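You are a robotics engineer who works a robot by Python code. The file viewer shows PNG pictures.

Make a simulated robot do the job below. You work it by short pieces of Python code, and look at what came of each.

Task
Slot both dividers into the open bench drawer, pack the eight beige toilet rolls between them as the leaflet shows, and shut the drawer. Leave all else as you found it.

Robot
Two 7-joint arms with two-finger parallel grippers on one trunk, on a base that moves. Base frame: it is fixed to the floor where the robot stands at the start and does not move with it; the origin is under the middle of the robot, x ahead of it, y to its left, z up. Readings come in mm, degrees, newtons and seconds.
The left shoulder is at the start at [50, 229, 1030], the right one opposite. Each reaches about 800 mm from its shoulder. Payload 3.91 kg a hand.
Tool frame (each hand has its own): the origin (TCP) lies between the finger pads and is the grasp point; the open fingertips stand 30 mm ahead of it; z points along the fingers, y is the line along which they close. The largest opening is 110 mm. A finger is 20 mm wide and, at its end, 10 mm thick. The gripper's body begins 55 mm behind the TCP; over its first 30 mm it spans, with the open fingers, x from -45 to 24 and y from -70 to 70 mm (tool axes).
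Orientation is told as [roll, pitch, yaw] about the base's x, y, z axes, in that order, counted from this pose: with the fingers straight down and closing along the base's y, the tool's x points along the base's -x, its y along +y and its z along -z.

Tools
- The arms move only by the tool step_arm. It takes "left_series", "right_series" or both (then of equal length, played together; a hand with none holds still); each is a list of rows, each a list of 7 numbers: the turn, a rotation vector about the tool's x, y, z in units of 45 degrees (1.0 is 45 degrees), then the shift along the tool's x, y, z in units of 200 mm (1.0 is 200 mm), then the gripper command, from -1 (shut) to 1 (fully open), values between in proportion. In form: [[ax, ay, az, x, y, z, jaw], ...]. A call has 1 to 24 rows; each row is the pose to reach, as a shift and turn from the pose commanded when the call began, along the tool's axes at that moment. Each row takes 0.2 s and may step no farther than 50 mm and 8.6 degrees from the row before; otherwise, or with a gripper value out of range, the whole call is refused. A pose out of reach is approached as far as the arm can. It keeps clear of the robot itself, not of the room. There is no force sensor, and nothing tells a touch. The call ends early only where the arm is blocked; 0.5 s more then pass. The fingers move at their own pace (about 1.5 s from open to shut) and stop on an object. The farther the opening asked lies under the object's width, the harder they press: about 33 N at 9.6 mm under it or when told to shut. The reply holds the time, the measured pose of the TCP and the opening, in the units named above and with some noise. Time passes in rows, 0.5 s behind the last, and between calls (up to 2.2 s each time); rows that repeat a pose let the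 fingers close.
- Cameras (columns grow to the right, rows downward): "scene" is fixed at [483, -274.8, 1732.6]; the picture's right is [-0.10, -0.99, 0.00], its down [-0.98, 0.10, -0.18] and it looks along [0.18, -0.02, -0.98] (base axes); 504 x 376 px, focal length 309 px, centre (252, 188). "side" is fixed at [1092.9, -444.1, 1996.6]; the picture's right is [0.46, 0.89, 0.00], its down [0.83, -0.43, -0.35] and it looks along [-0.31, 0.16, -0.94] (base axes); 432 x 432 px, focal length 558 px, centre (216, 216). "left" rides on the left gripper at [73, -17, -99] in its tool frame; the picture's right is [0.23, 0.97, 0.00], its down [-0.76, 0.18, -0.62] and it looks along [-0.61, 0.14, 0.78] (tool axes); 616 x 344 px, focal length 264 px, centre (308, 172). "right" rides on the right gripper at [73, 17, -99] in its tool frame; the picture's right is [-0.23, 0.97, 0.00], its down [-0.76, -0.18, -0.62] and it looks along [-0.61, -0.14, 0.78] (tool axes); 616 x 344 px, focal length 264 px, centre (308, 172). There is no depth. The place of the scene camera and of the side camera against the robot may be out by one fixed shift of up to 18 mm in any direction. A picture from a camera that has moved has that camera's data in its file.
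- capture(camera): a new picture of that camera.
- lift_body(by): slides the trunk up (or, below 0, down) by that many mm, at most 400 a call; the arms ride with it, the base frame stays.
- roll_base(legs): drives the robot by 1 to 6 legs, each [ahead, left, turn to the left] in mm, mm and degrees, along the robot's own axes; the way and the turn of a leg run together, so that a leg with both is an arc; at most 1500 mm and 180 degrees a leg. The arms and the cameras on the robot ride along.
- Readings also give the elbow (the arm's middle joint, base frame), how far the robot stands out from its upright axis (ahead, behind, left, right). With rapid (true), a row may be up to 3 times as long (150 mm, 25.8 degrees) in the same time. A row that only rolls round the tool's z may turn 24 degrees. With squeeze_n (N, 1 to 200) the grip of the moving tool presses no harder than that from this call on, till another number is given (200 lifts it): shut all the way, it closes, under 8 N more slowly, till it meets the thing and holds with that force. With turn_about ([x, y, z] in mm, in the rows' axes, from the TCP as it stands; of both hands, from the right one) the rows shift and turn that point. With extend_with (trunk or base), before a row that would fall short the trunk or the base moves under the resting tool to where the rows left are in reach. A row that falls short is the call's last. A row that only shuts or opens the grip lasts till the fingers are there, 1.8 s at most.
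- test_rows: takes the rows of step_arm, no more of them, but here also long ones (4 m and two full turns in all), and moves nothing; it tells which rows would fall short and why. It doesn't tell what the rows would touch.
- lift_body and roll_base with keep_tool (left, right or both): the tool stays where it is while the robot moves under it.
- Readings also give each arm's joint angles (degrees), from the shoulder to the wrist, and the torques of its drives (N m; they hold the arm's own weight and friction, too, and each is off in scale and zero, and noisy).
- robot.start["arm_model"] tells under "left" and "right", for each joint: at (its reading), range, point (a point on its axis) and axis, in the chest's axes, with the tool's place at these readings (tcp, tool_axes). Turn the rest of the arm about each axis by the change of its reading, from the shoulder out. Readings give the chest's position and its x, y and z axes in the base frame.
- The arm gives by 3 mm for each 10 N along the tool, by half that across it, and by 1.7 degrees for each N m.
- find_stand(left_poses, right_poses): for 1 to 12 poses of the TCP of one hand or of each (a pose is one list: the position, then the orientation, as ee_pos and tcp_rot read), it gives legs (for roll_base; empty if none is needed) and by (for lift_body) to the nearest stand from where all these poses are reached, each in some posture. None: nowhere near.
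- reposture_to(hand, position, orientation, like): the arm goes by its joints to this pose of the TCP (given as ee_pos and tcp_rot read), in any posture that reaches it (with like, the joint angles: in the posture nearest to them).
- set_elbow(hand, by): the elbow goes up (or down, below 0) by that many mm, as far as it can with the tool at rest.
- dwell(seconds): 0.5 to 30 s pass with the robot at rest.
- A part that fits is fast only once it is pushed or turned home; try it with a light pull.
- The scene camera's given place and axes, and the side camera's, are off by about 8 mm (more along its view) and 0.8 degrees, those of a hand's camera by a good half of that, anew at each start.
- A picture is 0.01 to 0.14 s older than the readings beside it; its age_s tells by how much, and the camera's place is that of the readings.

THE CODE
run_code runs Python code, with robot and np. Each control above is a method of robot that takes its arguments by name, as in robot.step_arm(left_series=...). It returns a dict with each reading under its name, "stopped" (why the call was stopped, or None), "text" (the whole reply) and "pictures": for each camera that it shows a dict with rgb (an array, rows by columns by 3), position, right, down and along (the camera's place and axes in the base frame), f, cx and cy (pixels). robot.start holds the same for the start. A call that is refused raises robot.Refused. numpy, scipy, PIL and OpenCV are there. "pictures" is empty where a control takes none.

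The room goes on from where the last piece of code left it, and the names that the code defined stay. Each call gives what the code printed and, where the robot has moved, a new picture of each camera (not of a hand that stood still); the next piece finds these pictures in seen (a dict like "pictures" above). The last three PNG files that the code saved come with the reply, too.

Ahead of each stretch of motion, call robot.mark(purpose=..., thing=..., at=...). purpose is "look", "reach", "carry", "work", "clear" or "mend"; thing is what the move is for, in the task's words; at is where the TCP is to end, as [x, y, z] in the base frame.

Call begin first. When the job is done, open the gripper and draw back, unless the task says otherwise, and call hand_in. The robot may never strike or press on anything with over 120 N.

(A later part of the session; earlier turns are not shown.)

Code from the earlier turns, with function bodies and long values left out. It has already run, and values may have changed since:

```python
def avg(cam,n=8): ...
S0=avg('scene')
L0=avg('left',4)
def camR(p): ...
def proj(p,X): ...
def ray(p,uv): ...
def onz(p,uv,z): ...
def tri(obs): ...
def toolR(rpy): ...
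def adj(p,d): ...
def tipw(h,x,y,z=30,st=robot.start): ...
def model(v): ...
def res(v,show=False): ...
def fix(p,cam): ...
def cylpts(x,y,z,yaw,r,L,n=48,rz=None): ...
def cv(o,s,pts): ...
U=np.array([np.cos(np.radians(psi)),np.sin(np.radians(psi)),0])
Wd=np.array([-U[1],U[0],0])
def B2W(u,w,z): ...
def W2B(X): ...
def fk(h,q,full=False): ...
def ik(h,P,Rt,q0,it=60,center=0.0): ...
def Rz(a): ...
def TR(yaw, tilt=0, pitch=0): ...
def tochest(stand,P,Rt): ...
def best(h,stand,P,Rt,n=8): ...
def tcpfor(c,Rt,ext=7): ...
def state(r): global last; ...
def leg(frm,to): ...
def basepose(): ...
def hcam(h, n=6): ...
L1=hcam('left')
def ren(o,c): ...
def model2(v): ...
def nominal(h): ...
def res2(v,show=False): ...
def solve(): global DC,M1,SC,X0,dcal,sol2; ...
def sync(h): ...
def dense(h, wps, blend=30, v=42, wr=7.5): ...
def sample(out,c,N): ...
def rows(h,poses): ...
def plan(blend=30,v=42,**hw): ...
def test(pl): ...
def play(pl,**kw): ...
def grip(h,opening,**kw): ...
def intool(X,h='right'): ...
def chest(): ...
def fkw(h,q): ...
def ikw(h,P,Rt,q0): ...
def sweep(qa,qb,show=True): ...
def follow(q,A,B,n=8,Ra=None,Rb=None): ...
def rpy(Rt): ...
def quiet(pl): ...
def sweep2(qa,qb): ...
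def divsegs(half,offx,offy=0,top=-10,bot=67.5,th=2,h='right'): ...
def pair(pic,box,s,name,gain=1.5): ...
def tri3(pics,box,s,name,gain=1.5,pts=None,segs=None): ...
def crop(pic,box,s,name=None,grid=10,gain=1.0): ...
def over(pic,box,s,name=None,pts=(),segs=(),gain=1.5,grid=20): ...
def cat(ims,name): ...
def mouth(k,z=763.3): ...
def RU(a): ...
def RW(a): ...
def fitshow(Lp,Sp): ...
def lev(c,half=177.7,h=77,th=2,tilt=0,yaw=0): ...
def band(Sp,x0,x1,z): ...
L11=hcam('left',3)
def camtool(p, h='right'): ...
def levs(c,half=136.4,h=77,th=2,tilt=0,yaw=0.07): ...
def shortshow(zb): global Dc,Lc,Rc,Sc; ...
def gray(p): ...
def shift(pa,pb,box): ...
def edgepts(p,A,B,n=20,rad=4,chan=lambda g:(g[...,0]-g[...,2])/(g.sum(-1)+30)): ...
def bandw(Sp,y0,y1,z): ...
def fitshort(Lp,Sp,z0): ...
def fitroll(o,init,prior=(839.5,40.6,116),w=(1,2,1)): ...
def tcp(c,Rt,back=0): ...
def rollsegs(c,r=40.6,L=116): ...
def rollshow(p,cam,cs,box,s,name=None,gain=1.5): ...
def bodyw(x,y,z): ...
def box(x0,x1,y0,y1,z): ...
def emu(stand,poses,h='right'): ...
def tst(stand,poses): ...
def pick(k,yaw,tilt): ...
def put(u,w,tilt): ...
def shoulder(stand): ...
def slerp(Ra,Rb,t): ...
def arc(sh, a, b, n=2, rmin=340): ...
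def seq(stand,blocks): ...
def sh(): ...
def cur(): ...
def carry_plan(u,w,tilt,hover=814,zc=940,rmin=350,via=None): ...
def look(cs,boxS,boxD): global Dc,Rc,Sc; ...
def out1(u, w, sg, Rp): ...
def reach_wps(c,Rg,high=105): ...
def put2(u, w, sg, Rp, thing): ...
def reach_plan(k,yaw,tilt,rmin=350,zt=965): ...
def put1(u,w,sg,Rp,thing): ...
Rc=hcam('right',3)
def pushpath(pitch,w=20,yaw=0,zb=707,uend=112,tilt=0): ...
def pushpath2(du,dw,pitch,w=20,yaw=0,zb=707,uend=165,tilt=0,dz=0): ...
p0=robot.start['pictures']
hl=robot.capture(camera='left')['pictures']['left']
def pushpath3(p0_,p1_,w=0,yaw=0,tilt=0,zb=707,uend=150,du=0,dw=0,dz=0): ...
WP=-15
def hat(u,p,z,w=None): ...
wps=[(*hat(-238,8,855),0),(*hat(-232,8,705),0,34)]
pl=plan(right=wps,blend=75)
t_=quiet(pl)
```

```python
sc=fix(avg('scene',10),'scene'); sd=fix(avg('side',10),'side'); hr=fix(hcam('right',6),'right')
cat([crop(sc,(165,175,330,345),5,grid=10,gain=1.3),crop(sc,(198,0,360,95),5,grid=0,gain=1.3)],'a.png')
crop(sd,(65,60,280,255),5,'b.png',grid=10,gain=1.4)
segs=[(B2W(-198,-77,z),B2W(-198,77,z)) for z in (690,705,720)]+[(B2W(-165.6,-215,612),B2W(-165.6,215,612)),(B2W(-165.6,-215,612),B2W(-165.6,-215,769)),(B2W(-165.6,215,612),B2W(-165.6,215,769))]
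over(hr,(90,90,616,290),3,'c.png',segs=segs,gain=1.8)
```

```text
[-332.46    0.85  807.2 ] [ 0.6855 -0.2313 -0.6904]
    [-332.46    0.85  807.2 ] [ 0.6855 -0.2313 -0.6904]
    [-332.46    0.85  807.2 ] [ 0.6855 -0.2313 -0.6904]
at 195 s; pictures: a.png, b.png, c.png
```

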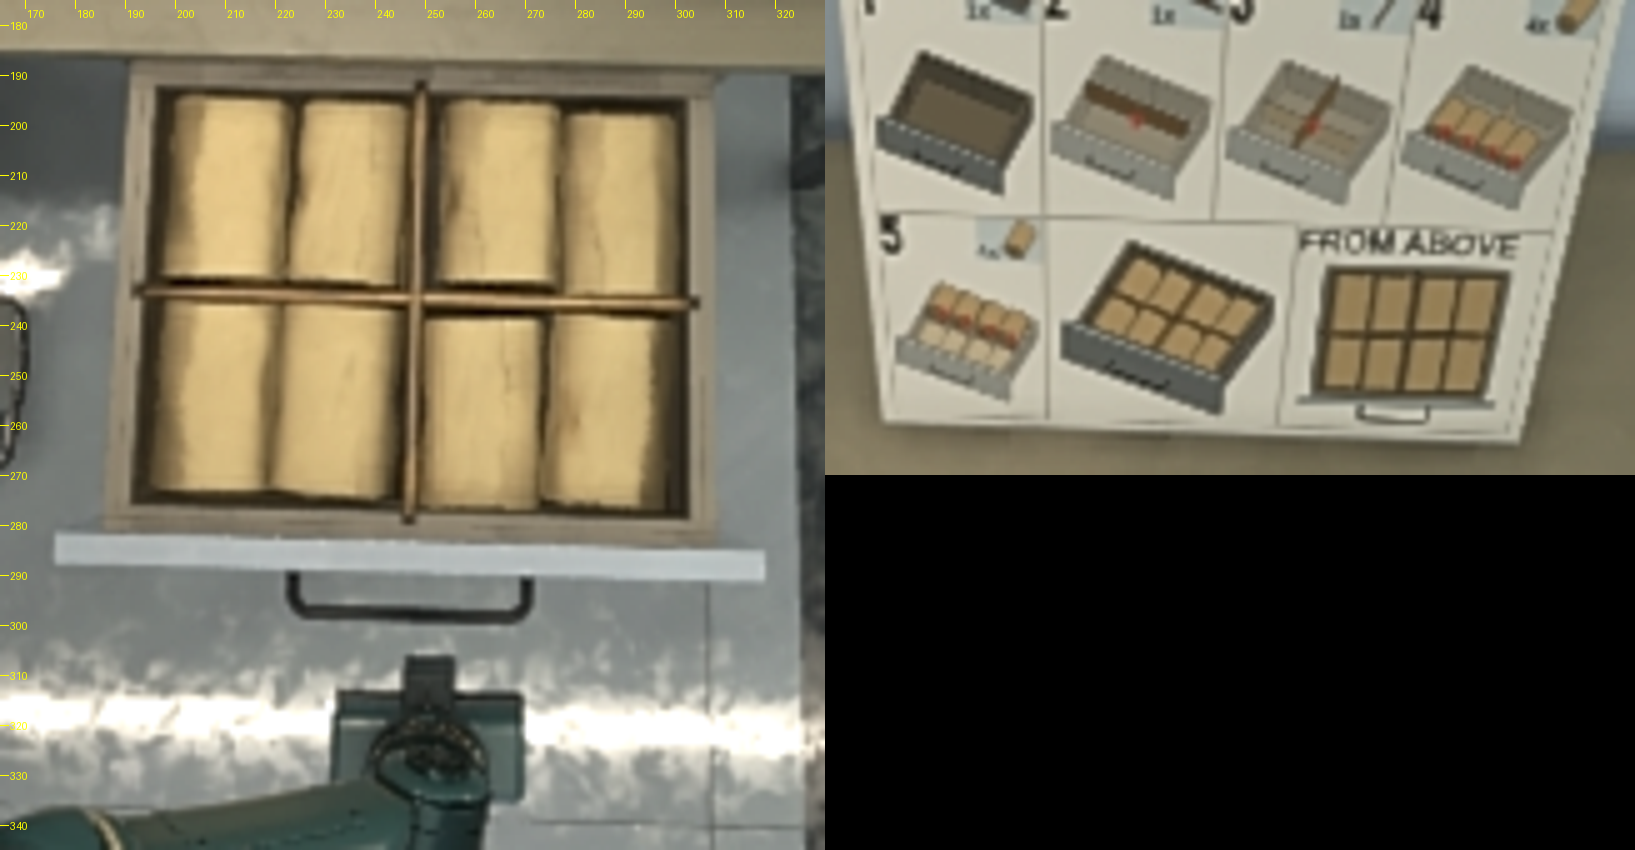

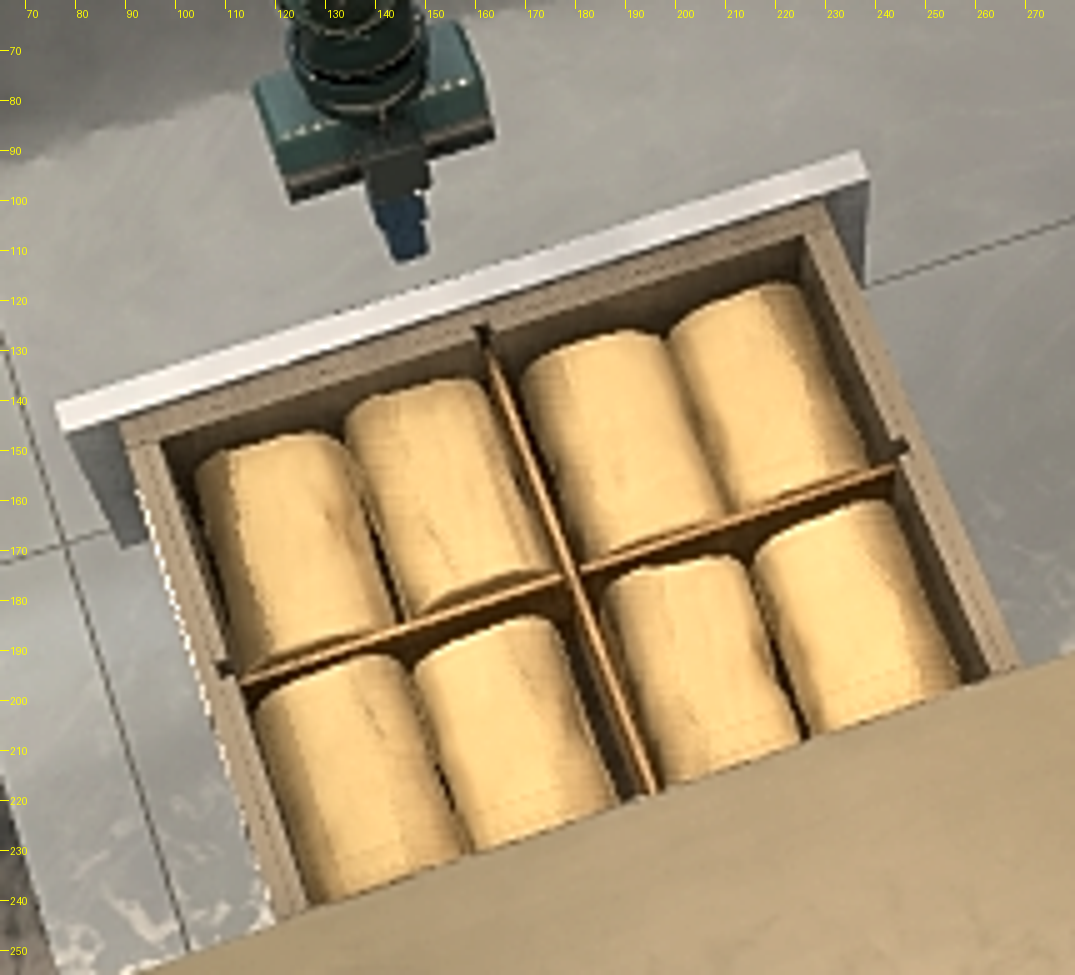

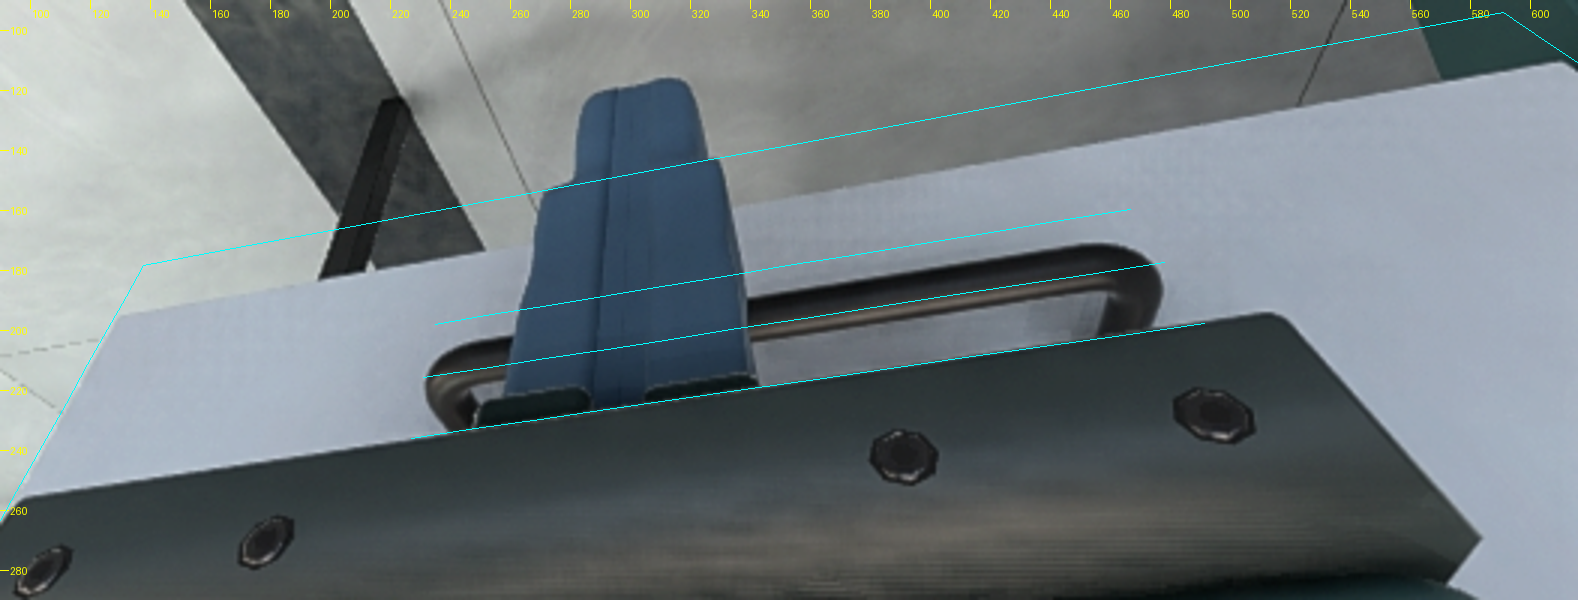

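```python
# handle bar: intersect the scene ray plane with the hand ray
for z in (695,704,712): print('scene bar',z,W2B(onz(sc,(247,297.7),z)).round(1),'hand',W2B(onz(hr,(400,186.5),z)).round(1))
ims=[]
cand={k:v for k,v in globals().items() if isinstance(v,dict) and 'rgb' in v and v['rgb'].shape[1]==616}
for k,v in cand.items():
    X=[B2W(160,200,660),B2W(160,-200,660)]
    print(k,W2B(v['position']).round(),[proj(v,x).round() for x in X])
crop(L0,(170,110,330,230),7,'a.png',gain=1.8)
```

```text
scene bar 695 [-201.2    0.1  695. ] hand [-188.2   35.3  695. ]
scene bar 704 [-199.8   -0.1  704. ] hand [-199.8   32.6  704. ]
scene bar 712 [-198.6   -0.2  712. ] hand [-210.    30.1  712. ]
L0 [-114.  204. 1036.] [array([249., 152.]), array([-36.,  67.])]
R0 [-240. -224. 1011.] [array([555., 204.]), array([341., 218.])]
L1 [  -5.  -18. 1095.] [array([298., 142.]), array([ 101., -107.])]
R1 [ 146. -438. 1070.] [array([580., 175.]), array([438.,  72.])]
R2 [ 271. -286. 1035.] [array([408., 225.]), array([410.,  20.])]
L2 [-271.  215.  962.] [array([367., 124.]), array([188., 131.])]
R3 [ 267. -285.  973.] [array([415., 250.]), array([424.,  31.])]
c2 [ 271. -284. 1034.] [array([406., 225.]), array([409.,  20.])]
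c3 [ 267. -283.  971.] [array([413., 251.]), array([423.,  31.])]
R4 [ 110. -309. 1093.] [array([334., 223.]), array([292.,  57.])]
L5 [-271.  215.  962.] [array([367., 124.]), array([188., 131.])]
R5 [-19. -50. 941.] [array([230., 203.]), array([ -52., -270.])]
L6 [-270.  216.  961.] [array([367., 124.]), array([188., 132.])]
R6 [-17. -50. 921.] [array([228., 215.]), array([ -82., -290.])]
L7 [-270.  216.  962.] [array([367., 124.]), array([188., 132.])]
L8 [-271.  217.  961.] [array([366., 124.]), array([188., 132.])]
R8 [-19. -54. 930.] [array([227., 201.]), array([ -98., -315.])]
L9 [-271.  217.  961.] [array([366., 124.]), array([188., 132.])]
R9 [-18. -53. 829.] [array([209., 263.]), array([-613., -652.])]
R10 [ 206. -284.  970.] [array([385., 257.]), array([366.,  47.])]
R11 [ 206. -284.  970.] [array([385., 257.]), array([366.,  47.])]
L11 [-271.  217.  961.] [array([366., 124.]), array([188., 132.])]
ct [-492.  213.  -97.] [array([   17., -1000.]), array([-233., -572.])]
Lc [  54. 1028. 1074.] [array([-126.,   42.]), array([-267.,   67.])]
Rc [ -6.  73. 991.] [array([433.,  92.]), array([156., 149.])]
LB [-272.  217.  964.] [array([366., 124.]), array([187., 132.])]
Rd [ 321. -287. 1007.] [array([523., 275.]), array([736.,  15.])]
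Rr [-20. -52. 929.] [array([225., 201.]), array([-106., -325.])]
cr [ 255.  683. 1098.] [array([132., 166.]), array([ 95., 256.])]
cl [  53. 1029. 1077.] [array([-127.,   42.]), array([-268.,   67.])]
hr [-331.    2.  806.] [array([493., 291.]), array([255., 314.])]
hl [  54. 1028. 1074.] [array([-127.,   42.]), array([-268.,   67.])]
at 195 s; pictures: a.png
```

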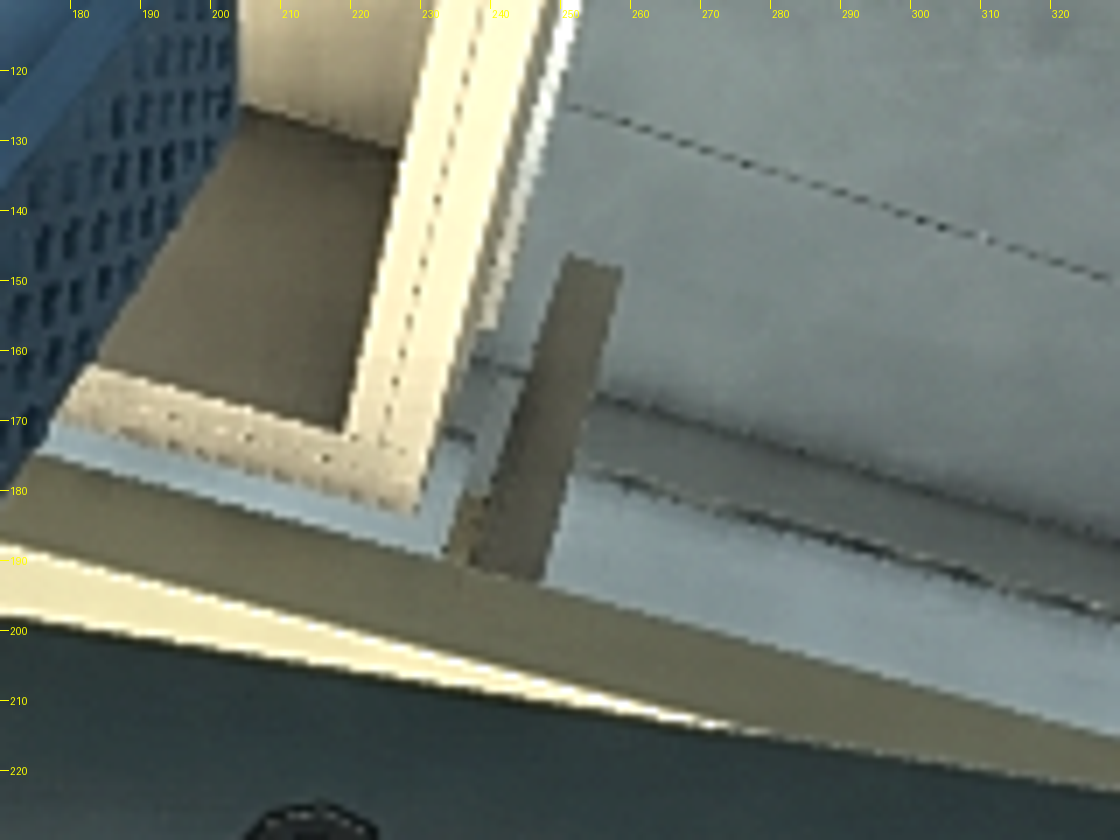

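```python
cat([crop(L11,(330,95,400,165),8,gain=1.8),crop(L11,(150,100,220,170),8,gain=1.8)],'a.png')
cat([crop(Rc,(400,70,490,150),8,gain=1.8),crop(Rc,(90,130,200,200),7,gain=1.8)],'b.png')
crop(L1,(265,110,345,190),8,'c.png',gain=1.8)
```

```text
at 195 s; pictures: a.png, b.png, c.png
```

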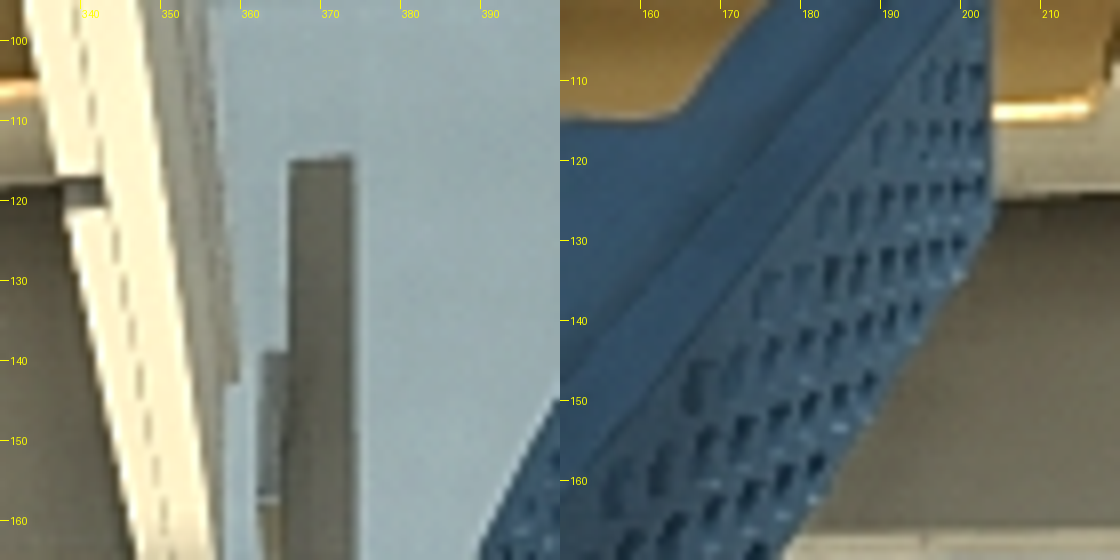

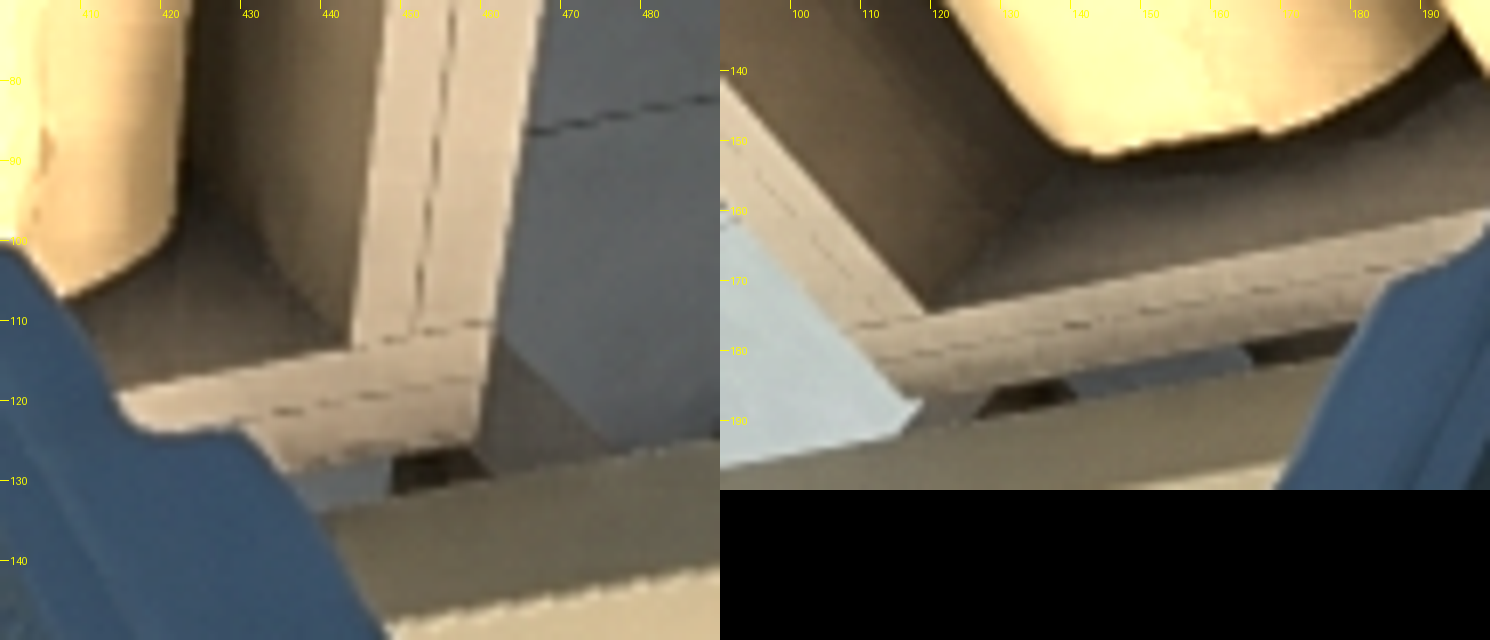

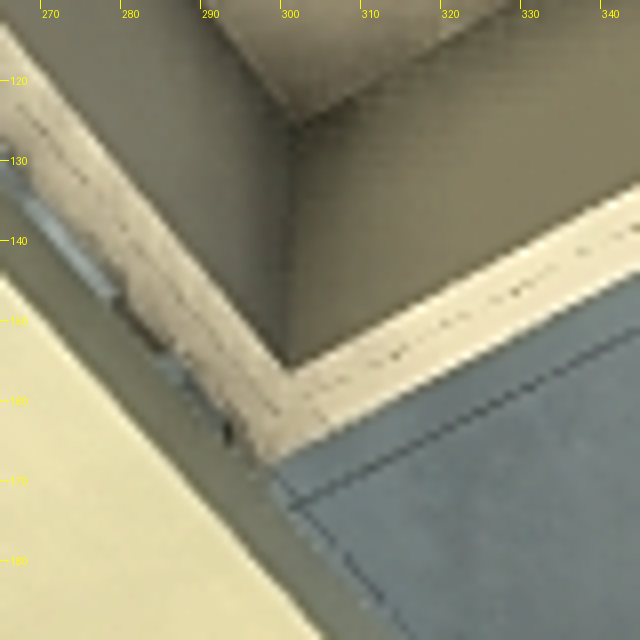

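```python
def ray_b(p,uv):
    d=ray(p,uv); return W2B(p['position']),np.array([d@U,d@Wd,d[2]])
for nm,f in (('raw',lambda p,c:p),('fix',fix)):
    a=f(L0,'left'); b=f(L11,'left'); c=f(Rc,'right')
    for ua,ub in (((251,146.2),(366,115)),((259,148.2),(374.2,114.4))):
        X,e=tri([(a,ua),(b,ub)]); print(nm,W2B(X).round(1),e)
    # outer front edge: two vertical planes
    for pa,pc in (([(259,148.2),(247.3,192.8)],[(463,113),(476,124.5)]),([(251,146.2),(237.5,190.5)],[(456,126),(461,129.5)])):
        for ua,uc in zip(pa,pc):
            o1,d1=ray_b(a,ua);o2,d2=ray_b(c,uc); s=np.linalg.solve(np.c_[d1[:2],-d2[:2]],(o2-o1)[:2]); print('   edge',(o1+s[0]*d1).round(1),(o2+s[1]*d2).round(1))
    print('  bench edge top',W2B(onz(a,(220,201.5),799)).round(1),W2B(onz(c,(470,143.3),799)).round(1))
```

```text
raw [165.5 199.5 634.5] [array([-0.4, -0.1]), array([0.3, 0. ])]
raw [164.5 214.6 634.7] [array([-0., -0.]), array([0., 0.])]
   edge [166.7 214.8 631.6] [166.7 214.8 712.7]
   edge [165.1 214.7 752.1] [165.1 214.7 742.5]
   edge [170.3 200.1 627.7] [170.3 200.1 730.8]
   edge [168.3 200.3 749.4] [168.3 200.3 742. ]
  bench edge top [145.8 184.2 799. ] [144.2 180.3 799. ]
fix [165.1 201.8 633.7] [array([-0., -0.]), array([0., 0.])]
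fix [164.1 217.  633.9] [array([0.3, 0.1]), array([-0.3, -0. ])]
   edge [166.5 216.5 630.3] [166.5 216.5 712.5]
   edge [165.  216.4 752.1] [165.  216.4 742.2]
   edge [170.  201.8 626.6] [170.  201.8 730.8]
   edge [168.1 202.  749.5] [168.1 202.  741.9]
  bench edge top [146.1 185.6 799. ] [144.  181.7 799. ]
at 195 s; pictures: none, as the robot has not moved
```

```python
wps=[(*hat(-198,8,703),0,15),(*hat(-165,9,703),0,24),(*hat(65,25,702),0,32),(*hat(97,25,702),0,16),(*hat(112,25,702),0,6)]
pl=plan(right=wps,blend=12)
print([int(round(W2B(p[0])[0])) for p in pl['right']],len(pl['right']))
t_=quiet(pl); print(t_)
if 'every row' in t_:
    robot.mark(purpose='work',thing='bench drawer',at=[float(x) for x in wps[-1][0]])
    r=play(pl); print(r['right_joint torques'])
```

```text
[-236, -221, -202, -178, -147, -115, -83, -51, -20, 12, 43, 64, 79, 88, 94, 97] 16
every row is in reach
t 198.1 stop None base [-81. 622.] 3.0 chest z 1200.2
  left [ 150.1 1007.   999.2] [ -0.4 -14.9 -21.8] grip 110.0 q [54.7, 118.0, -69.3, 143.8, 89.8, -55.8, 4.2] elb [-160. 1129. 1280.]
  right [ 90.7 -15.2 711.5] [  0.2 -24.7  -0.2] grip 0.0 q [129.7, 135.8, -147.2, 70.5, 94.5, -41.6, -58.6] elb [-161.  163. 1049.]
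  err right [-5.9 -0.2  0.1] [ 0.18  0.3  -0.07]
[0.34, -10.8, 5.7, 4.03, 1.03, 0.79, 0.02]
at 198 s; pictures: scene, right, side
```

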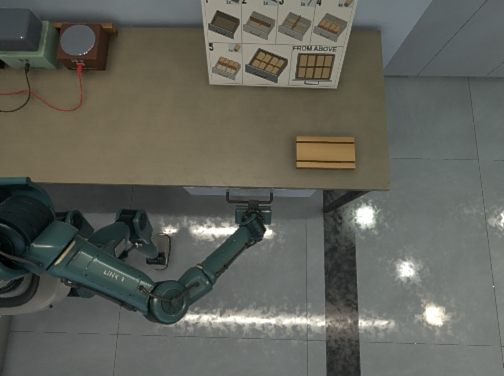

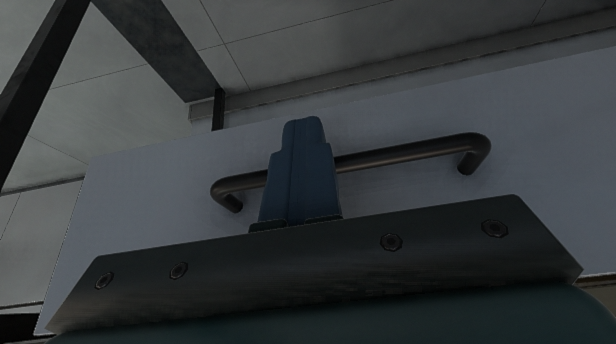

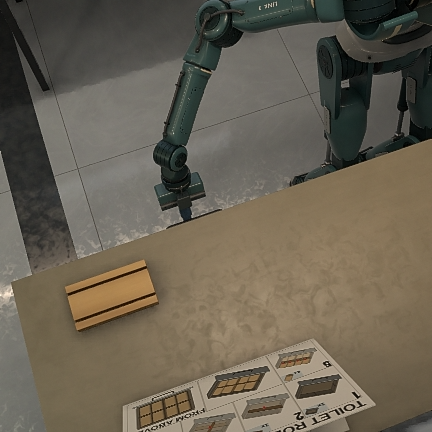

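```python
sc2=fix(avg('scene',10),'scene'); sd2=fix(avg('side',10),'side'); hr2=fix(hcam('right',6),'right')
def rect(u): 
    c=[B2W(u,-216,634),B2W(u,216,634),B2W(u,216,769),B2W(u,-216,769)]; return [(c[i],c[(i+1)%4]) for i in range(4)]
cat([crop(sc2,(170,170,335,235),8,gain=1.4)],'a.png')
crop(sd2,(140,180,250,250),8,'b.png',gain=1.6)
over(hr2,(0,20,616,344),2.5,'c.png',segs=rect(146.5),gain=2.5)
print(robot.capture(camera='right')['text'])
```

```text
[-17.33   2.04 769.7 ] [ 0.8531 -0.2548 -0.4552]
    [-17.33   2.04 769.7 ] [ 0.8531 -0.2548 -0.4552]
    [-17.33   2.04 769.7 ] [ 0.8531 -0.2548 -0.4552]
taken
at 198 s; pictures: a.png, b.png, c.png
```

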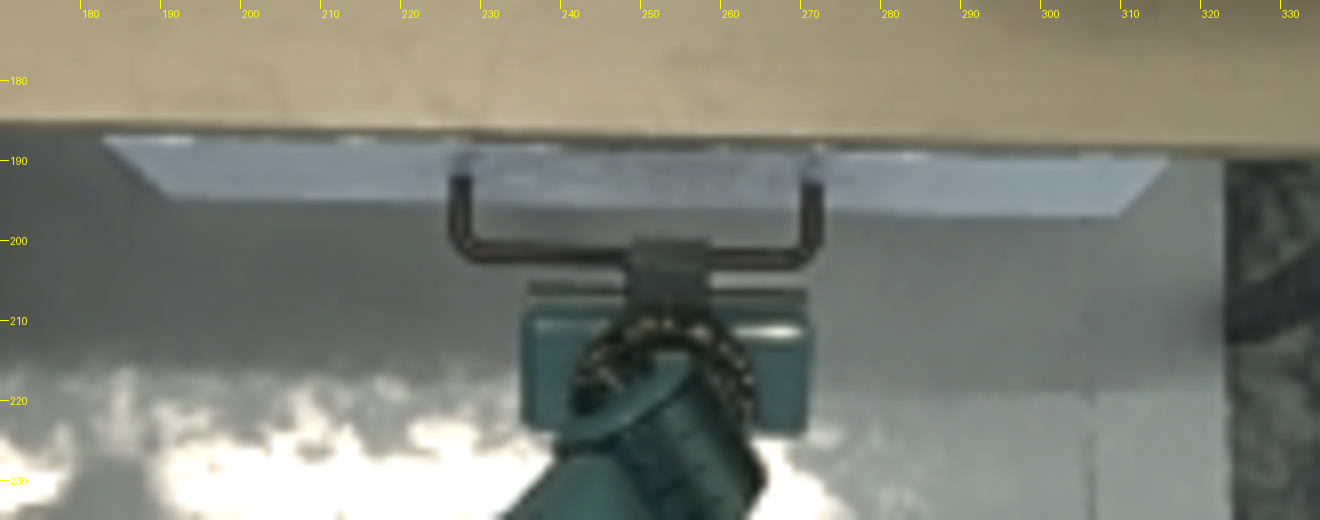

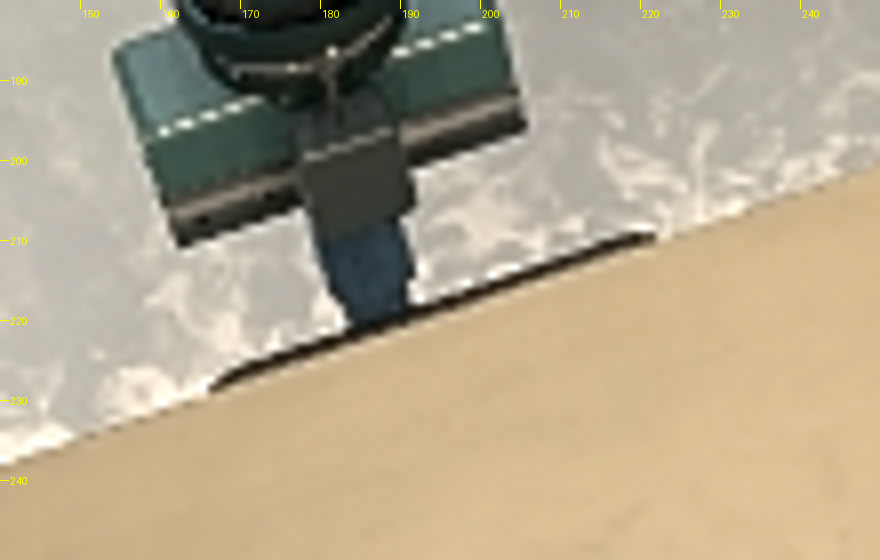

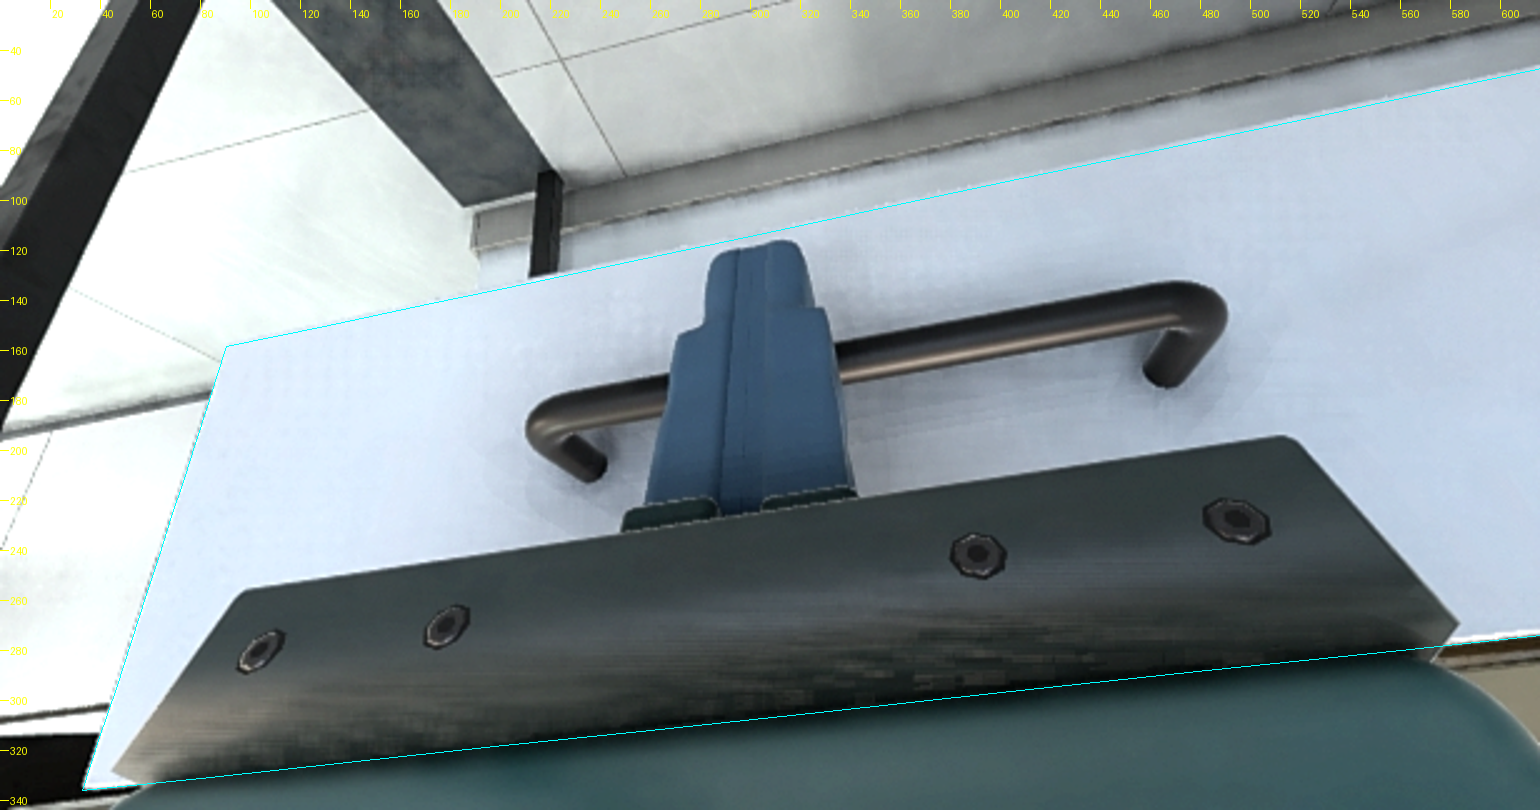

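```python
print('bar now',W2B(onz(sc2,(240,201.5),704)).round(1))
wps=[(*hat(75,24,704),0,22),(B2W(-90,-15,850),TR(0,0,-10),110)]
pl=plan(right=wps,blend=18)
print([tuple(W2B(p[0]).round()) for p in pl['right']])
t_=quiet(pl); print(t_)
if 'every row' in t_:
    robot.mark(purpose='clear',thing='bench drawer',at=[float(x) for x in wps[-1][0]])
    r=play(pl)
```

```text
bar now [111.2  32.5 704. ]
[(np.float64(85.0), np.float64(-15.0), np.float64(712.0)), (np.float64(61.0), np.float64(-15.0), np.float64(716.0)), (np.float64(37.0), np.float64(-15.0), np.float64(734.0)), (np.float64(18.0), np.float64(-15.0), np.float64(752.0)), (np.float64(-2.0), np.float64(-15.0), np.float64(770.0)), (np.float64(-22.0), np.float64(-15.0), np.float64(788.0)), (np.float64(-42.0), np.float64(-15.0), np.float64(806.0)), (np.float64(-61.0), np.float64(-15.0), np.float64(824.0)), (np.float64(-81.0), np.float64(-15.0), np.float64(842.0)), (np.float64(-90.0), np.float64(-15.0), np.float64(850.0))]
every row is in reach
t 201.4 stop None base [-81. 622.] 3.0 chest z 1201.9
  left [ 150.4 1007.1  999. ] [ -0.4 -14.9 -21.8] grip 110.0 q [55.0, 117.9, -69.6, 143.8, 89.6, -55.9, 4.2] elb [-160. 1129. 1280.]
  right [-93.2 -16.5 845.9] [-0.1 -9.9 -0.3] grip 109.8 q [78.9, 141.5, -126.1, 90.4, 113.6, -42.3, -63.9] elb [-237.  180. 1235.]
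  err right [-3.2 -1.5 -4.1] [-0.1   0.1  -0.27]
at 201 s; pictures: scene, right, side
```

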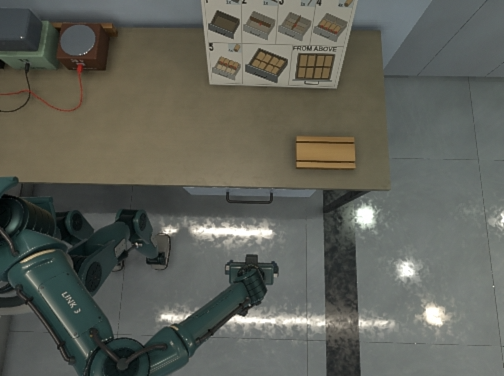

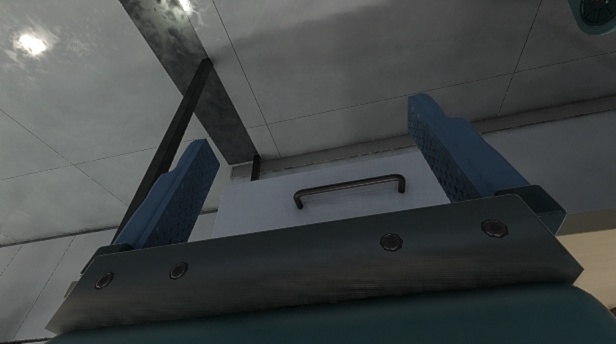

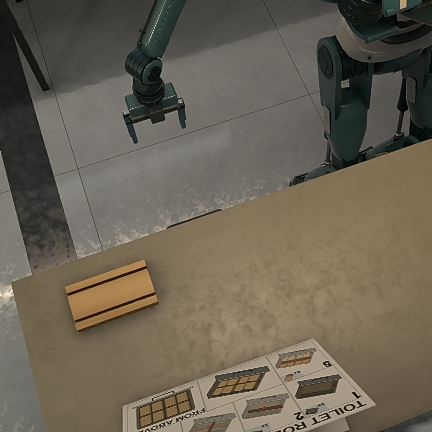

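```python
sc3=fix(avg('scene',10),'scene'); sd3=fix(avg('side',10),'side')
cat([crop(sc2,(175,180,325,210),5,gain=1.4),crop(sc3,(175,180,325,210),5,gain=1.4)],'a.png')
def barrow(p):
    g=p['rgb'].astype(float).mean(2)[197:207,231:245].mean(1); d=np.clip(np.median(g)-g,0,None); return (d*np.arange(197,207)).sum()/d.sum()
print('bar row while pressed / released',barrow(sc2),barrow(sc3))
cat([crop(S0,(0,0,400,200),2,grid=0,gain=1.3),crop(sc3,(0,0,400,200),2,grid=0,gain=1.3)],'b.png')
```

```text
bar row while pressed / released 201.81601362862008 201.33813813813816
at 201 s; pictures: a.png, b.png
```

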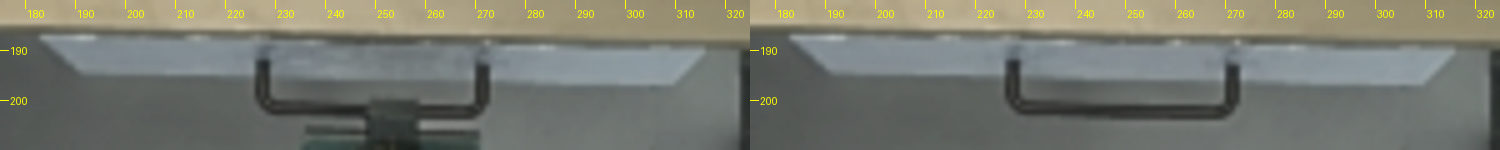

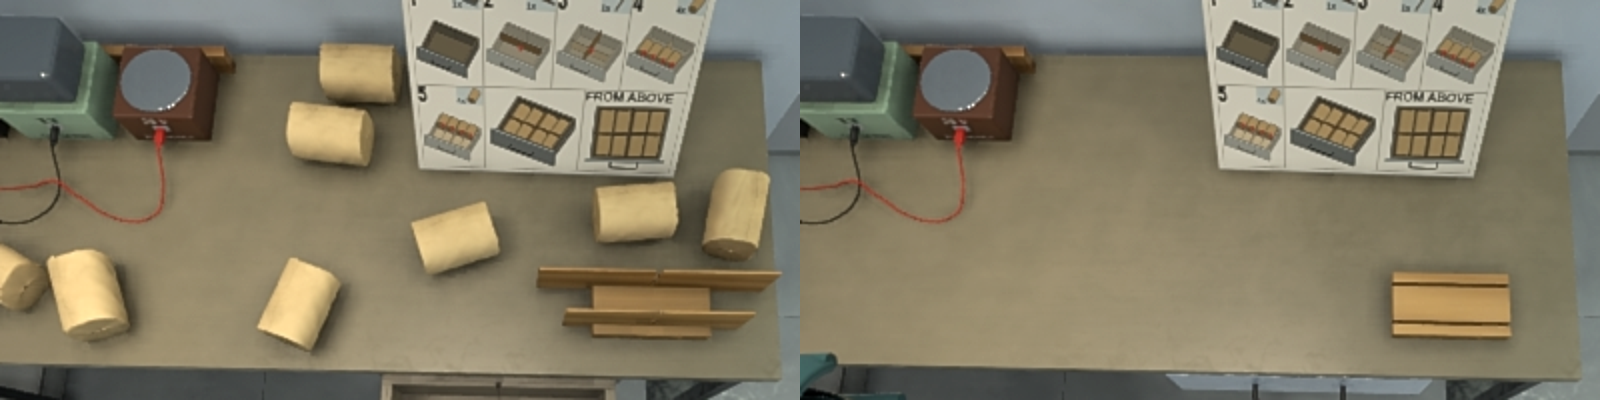

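Request:
hand_in()

```text
Handed in.
```

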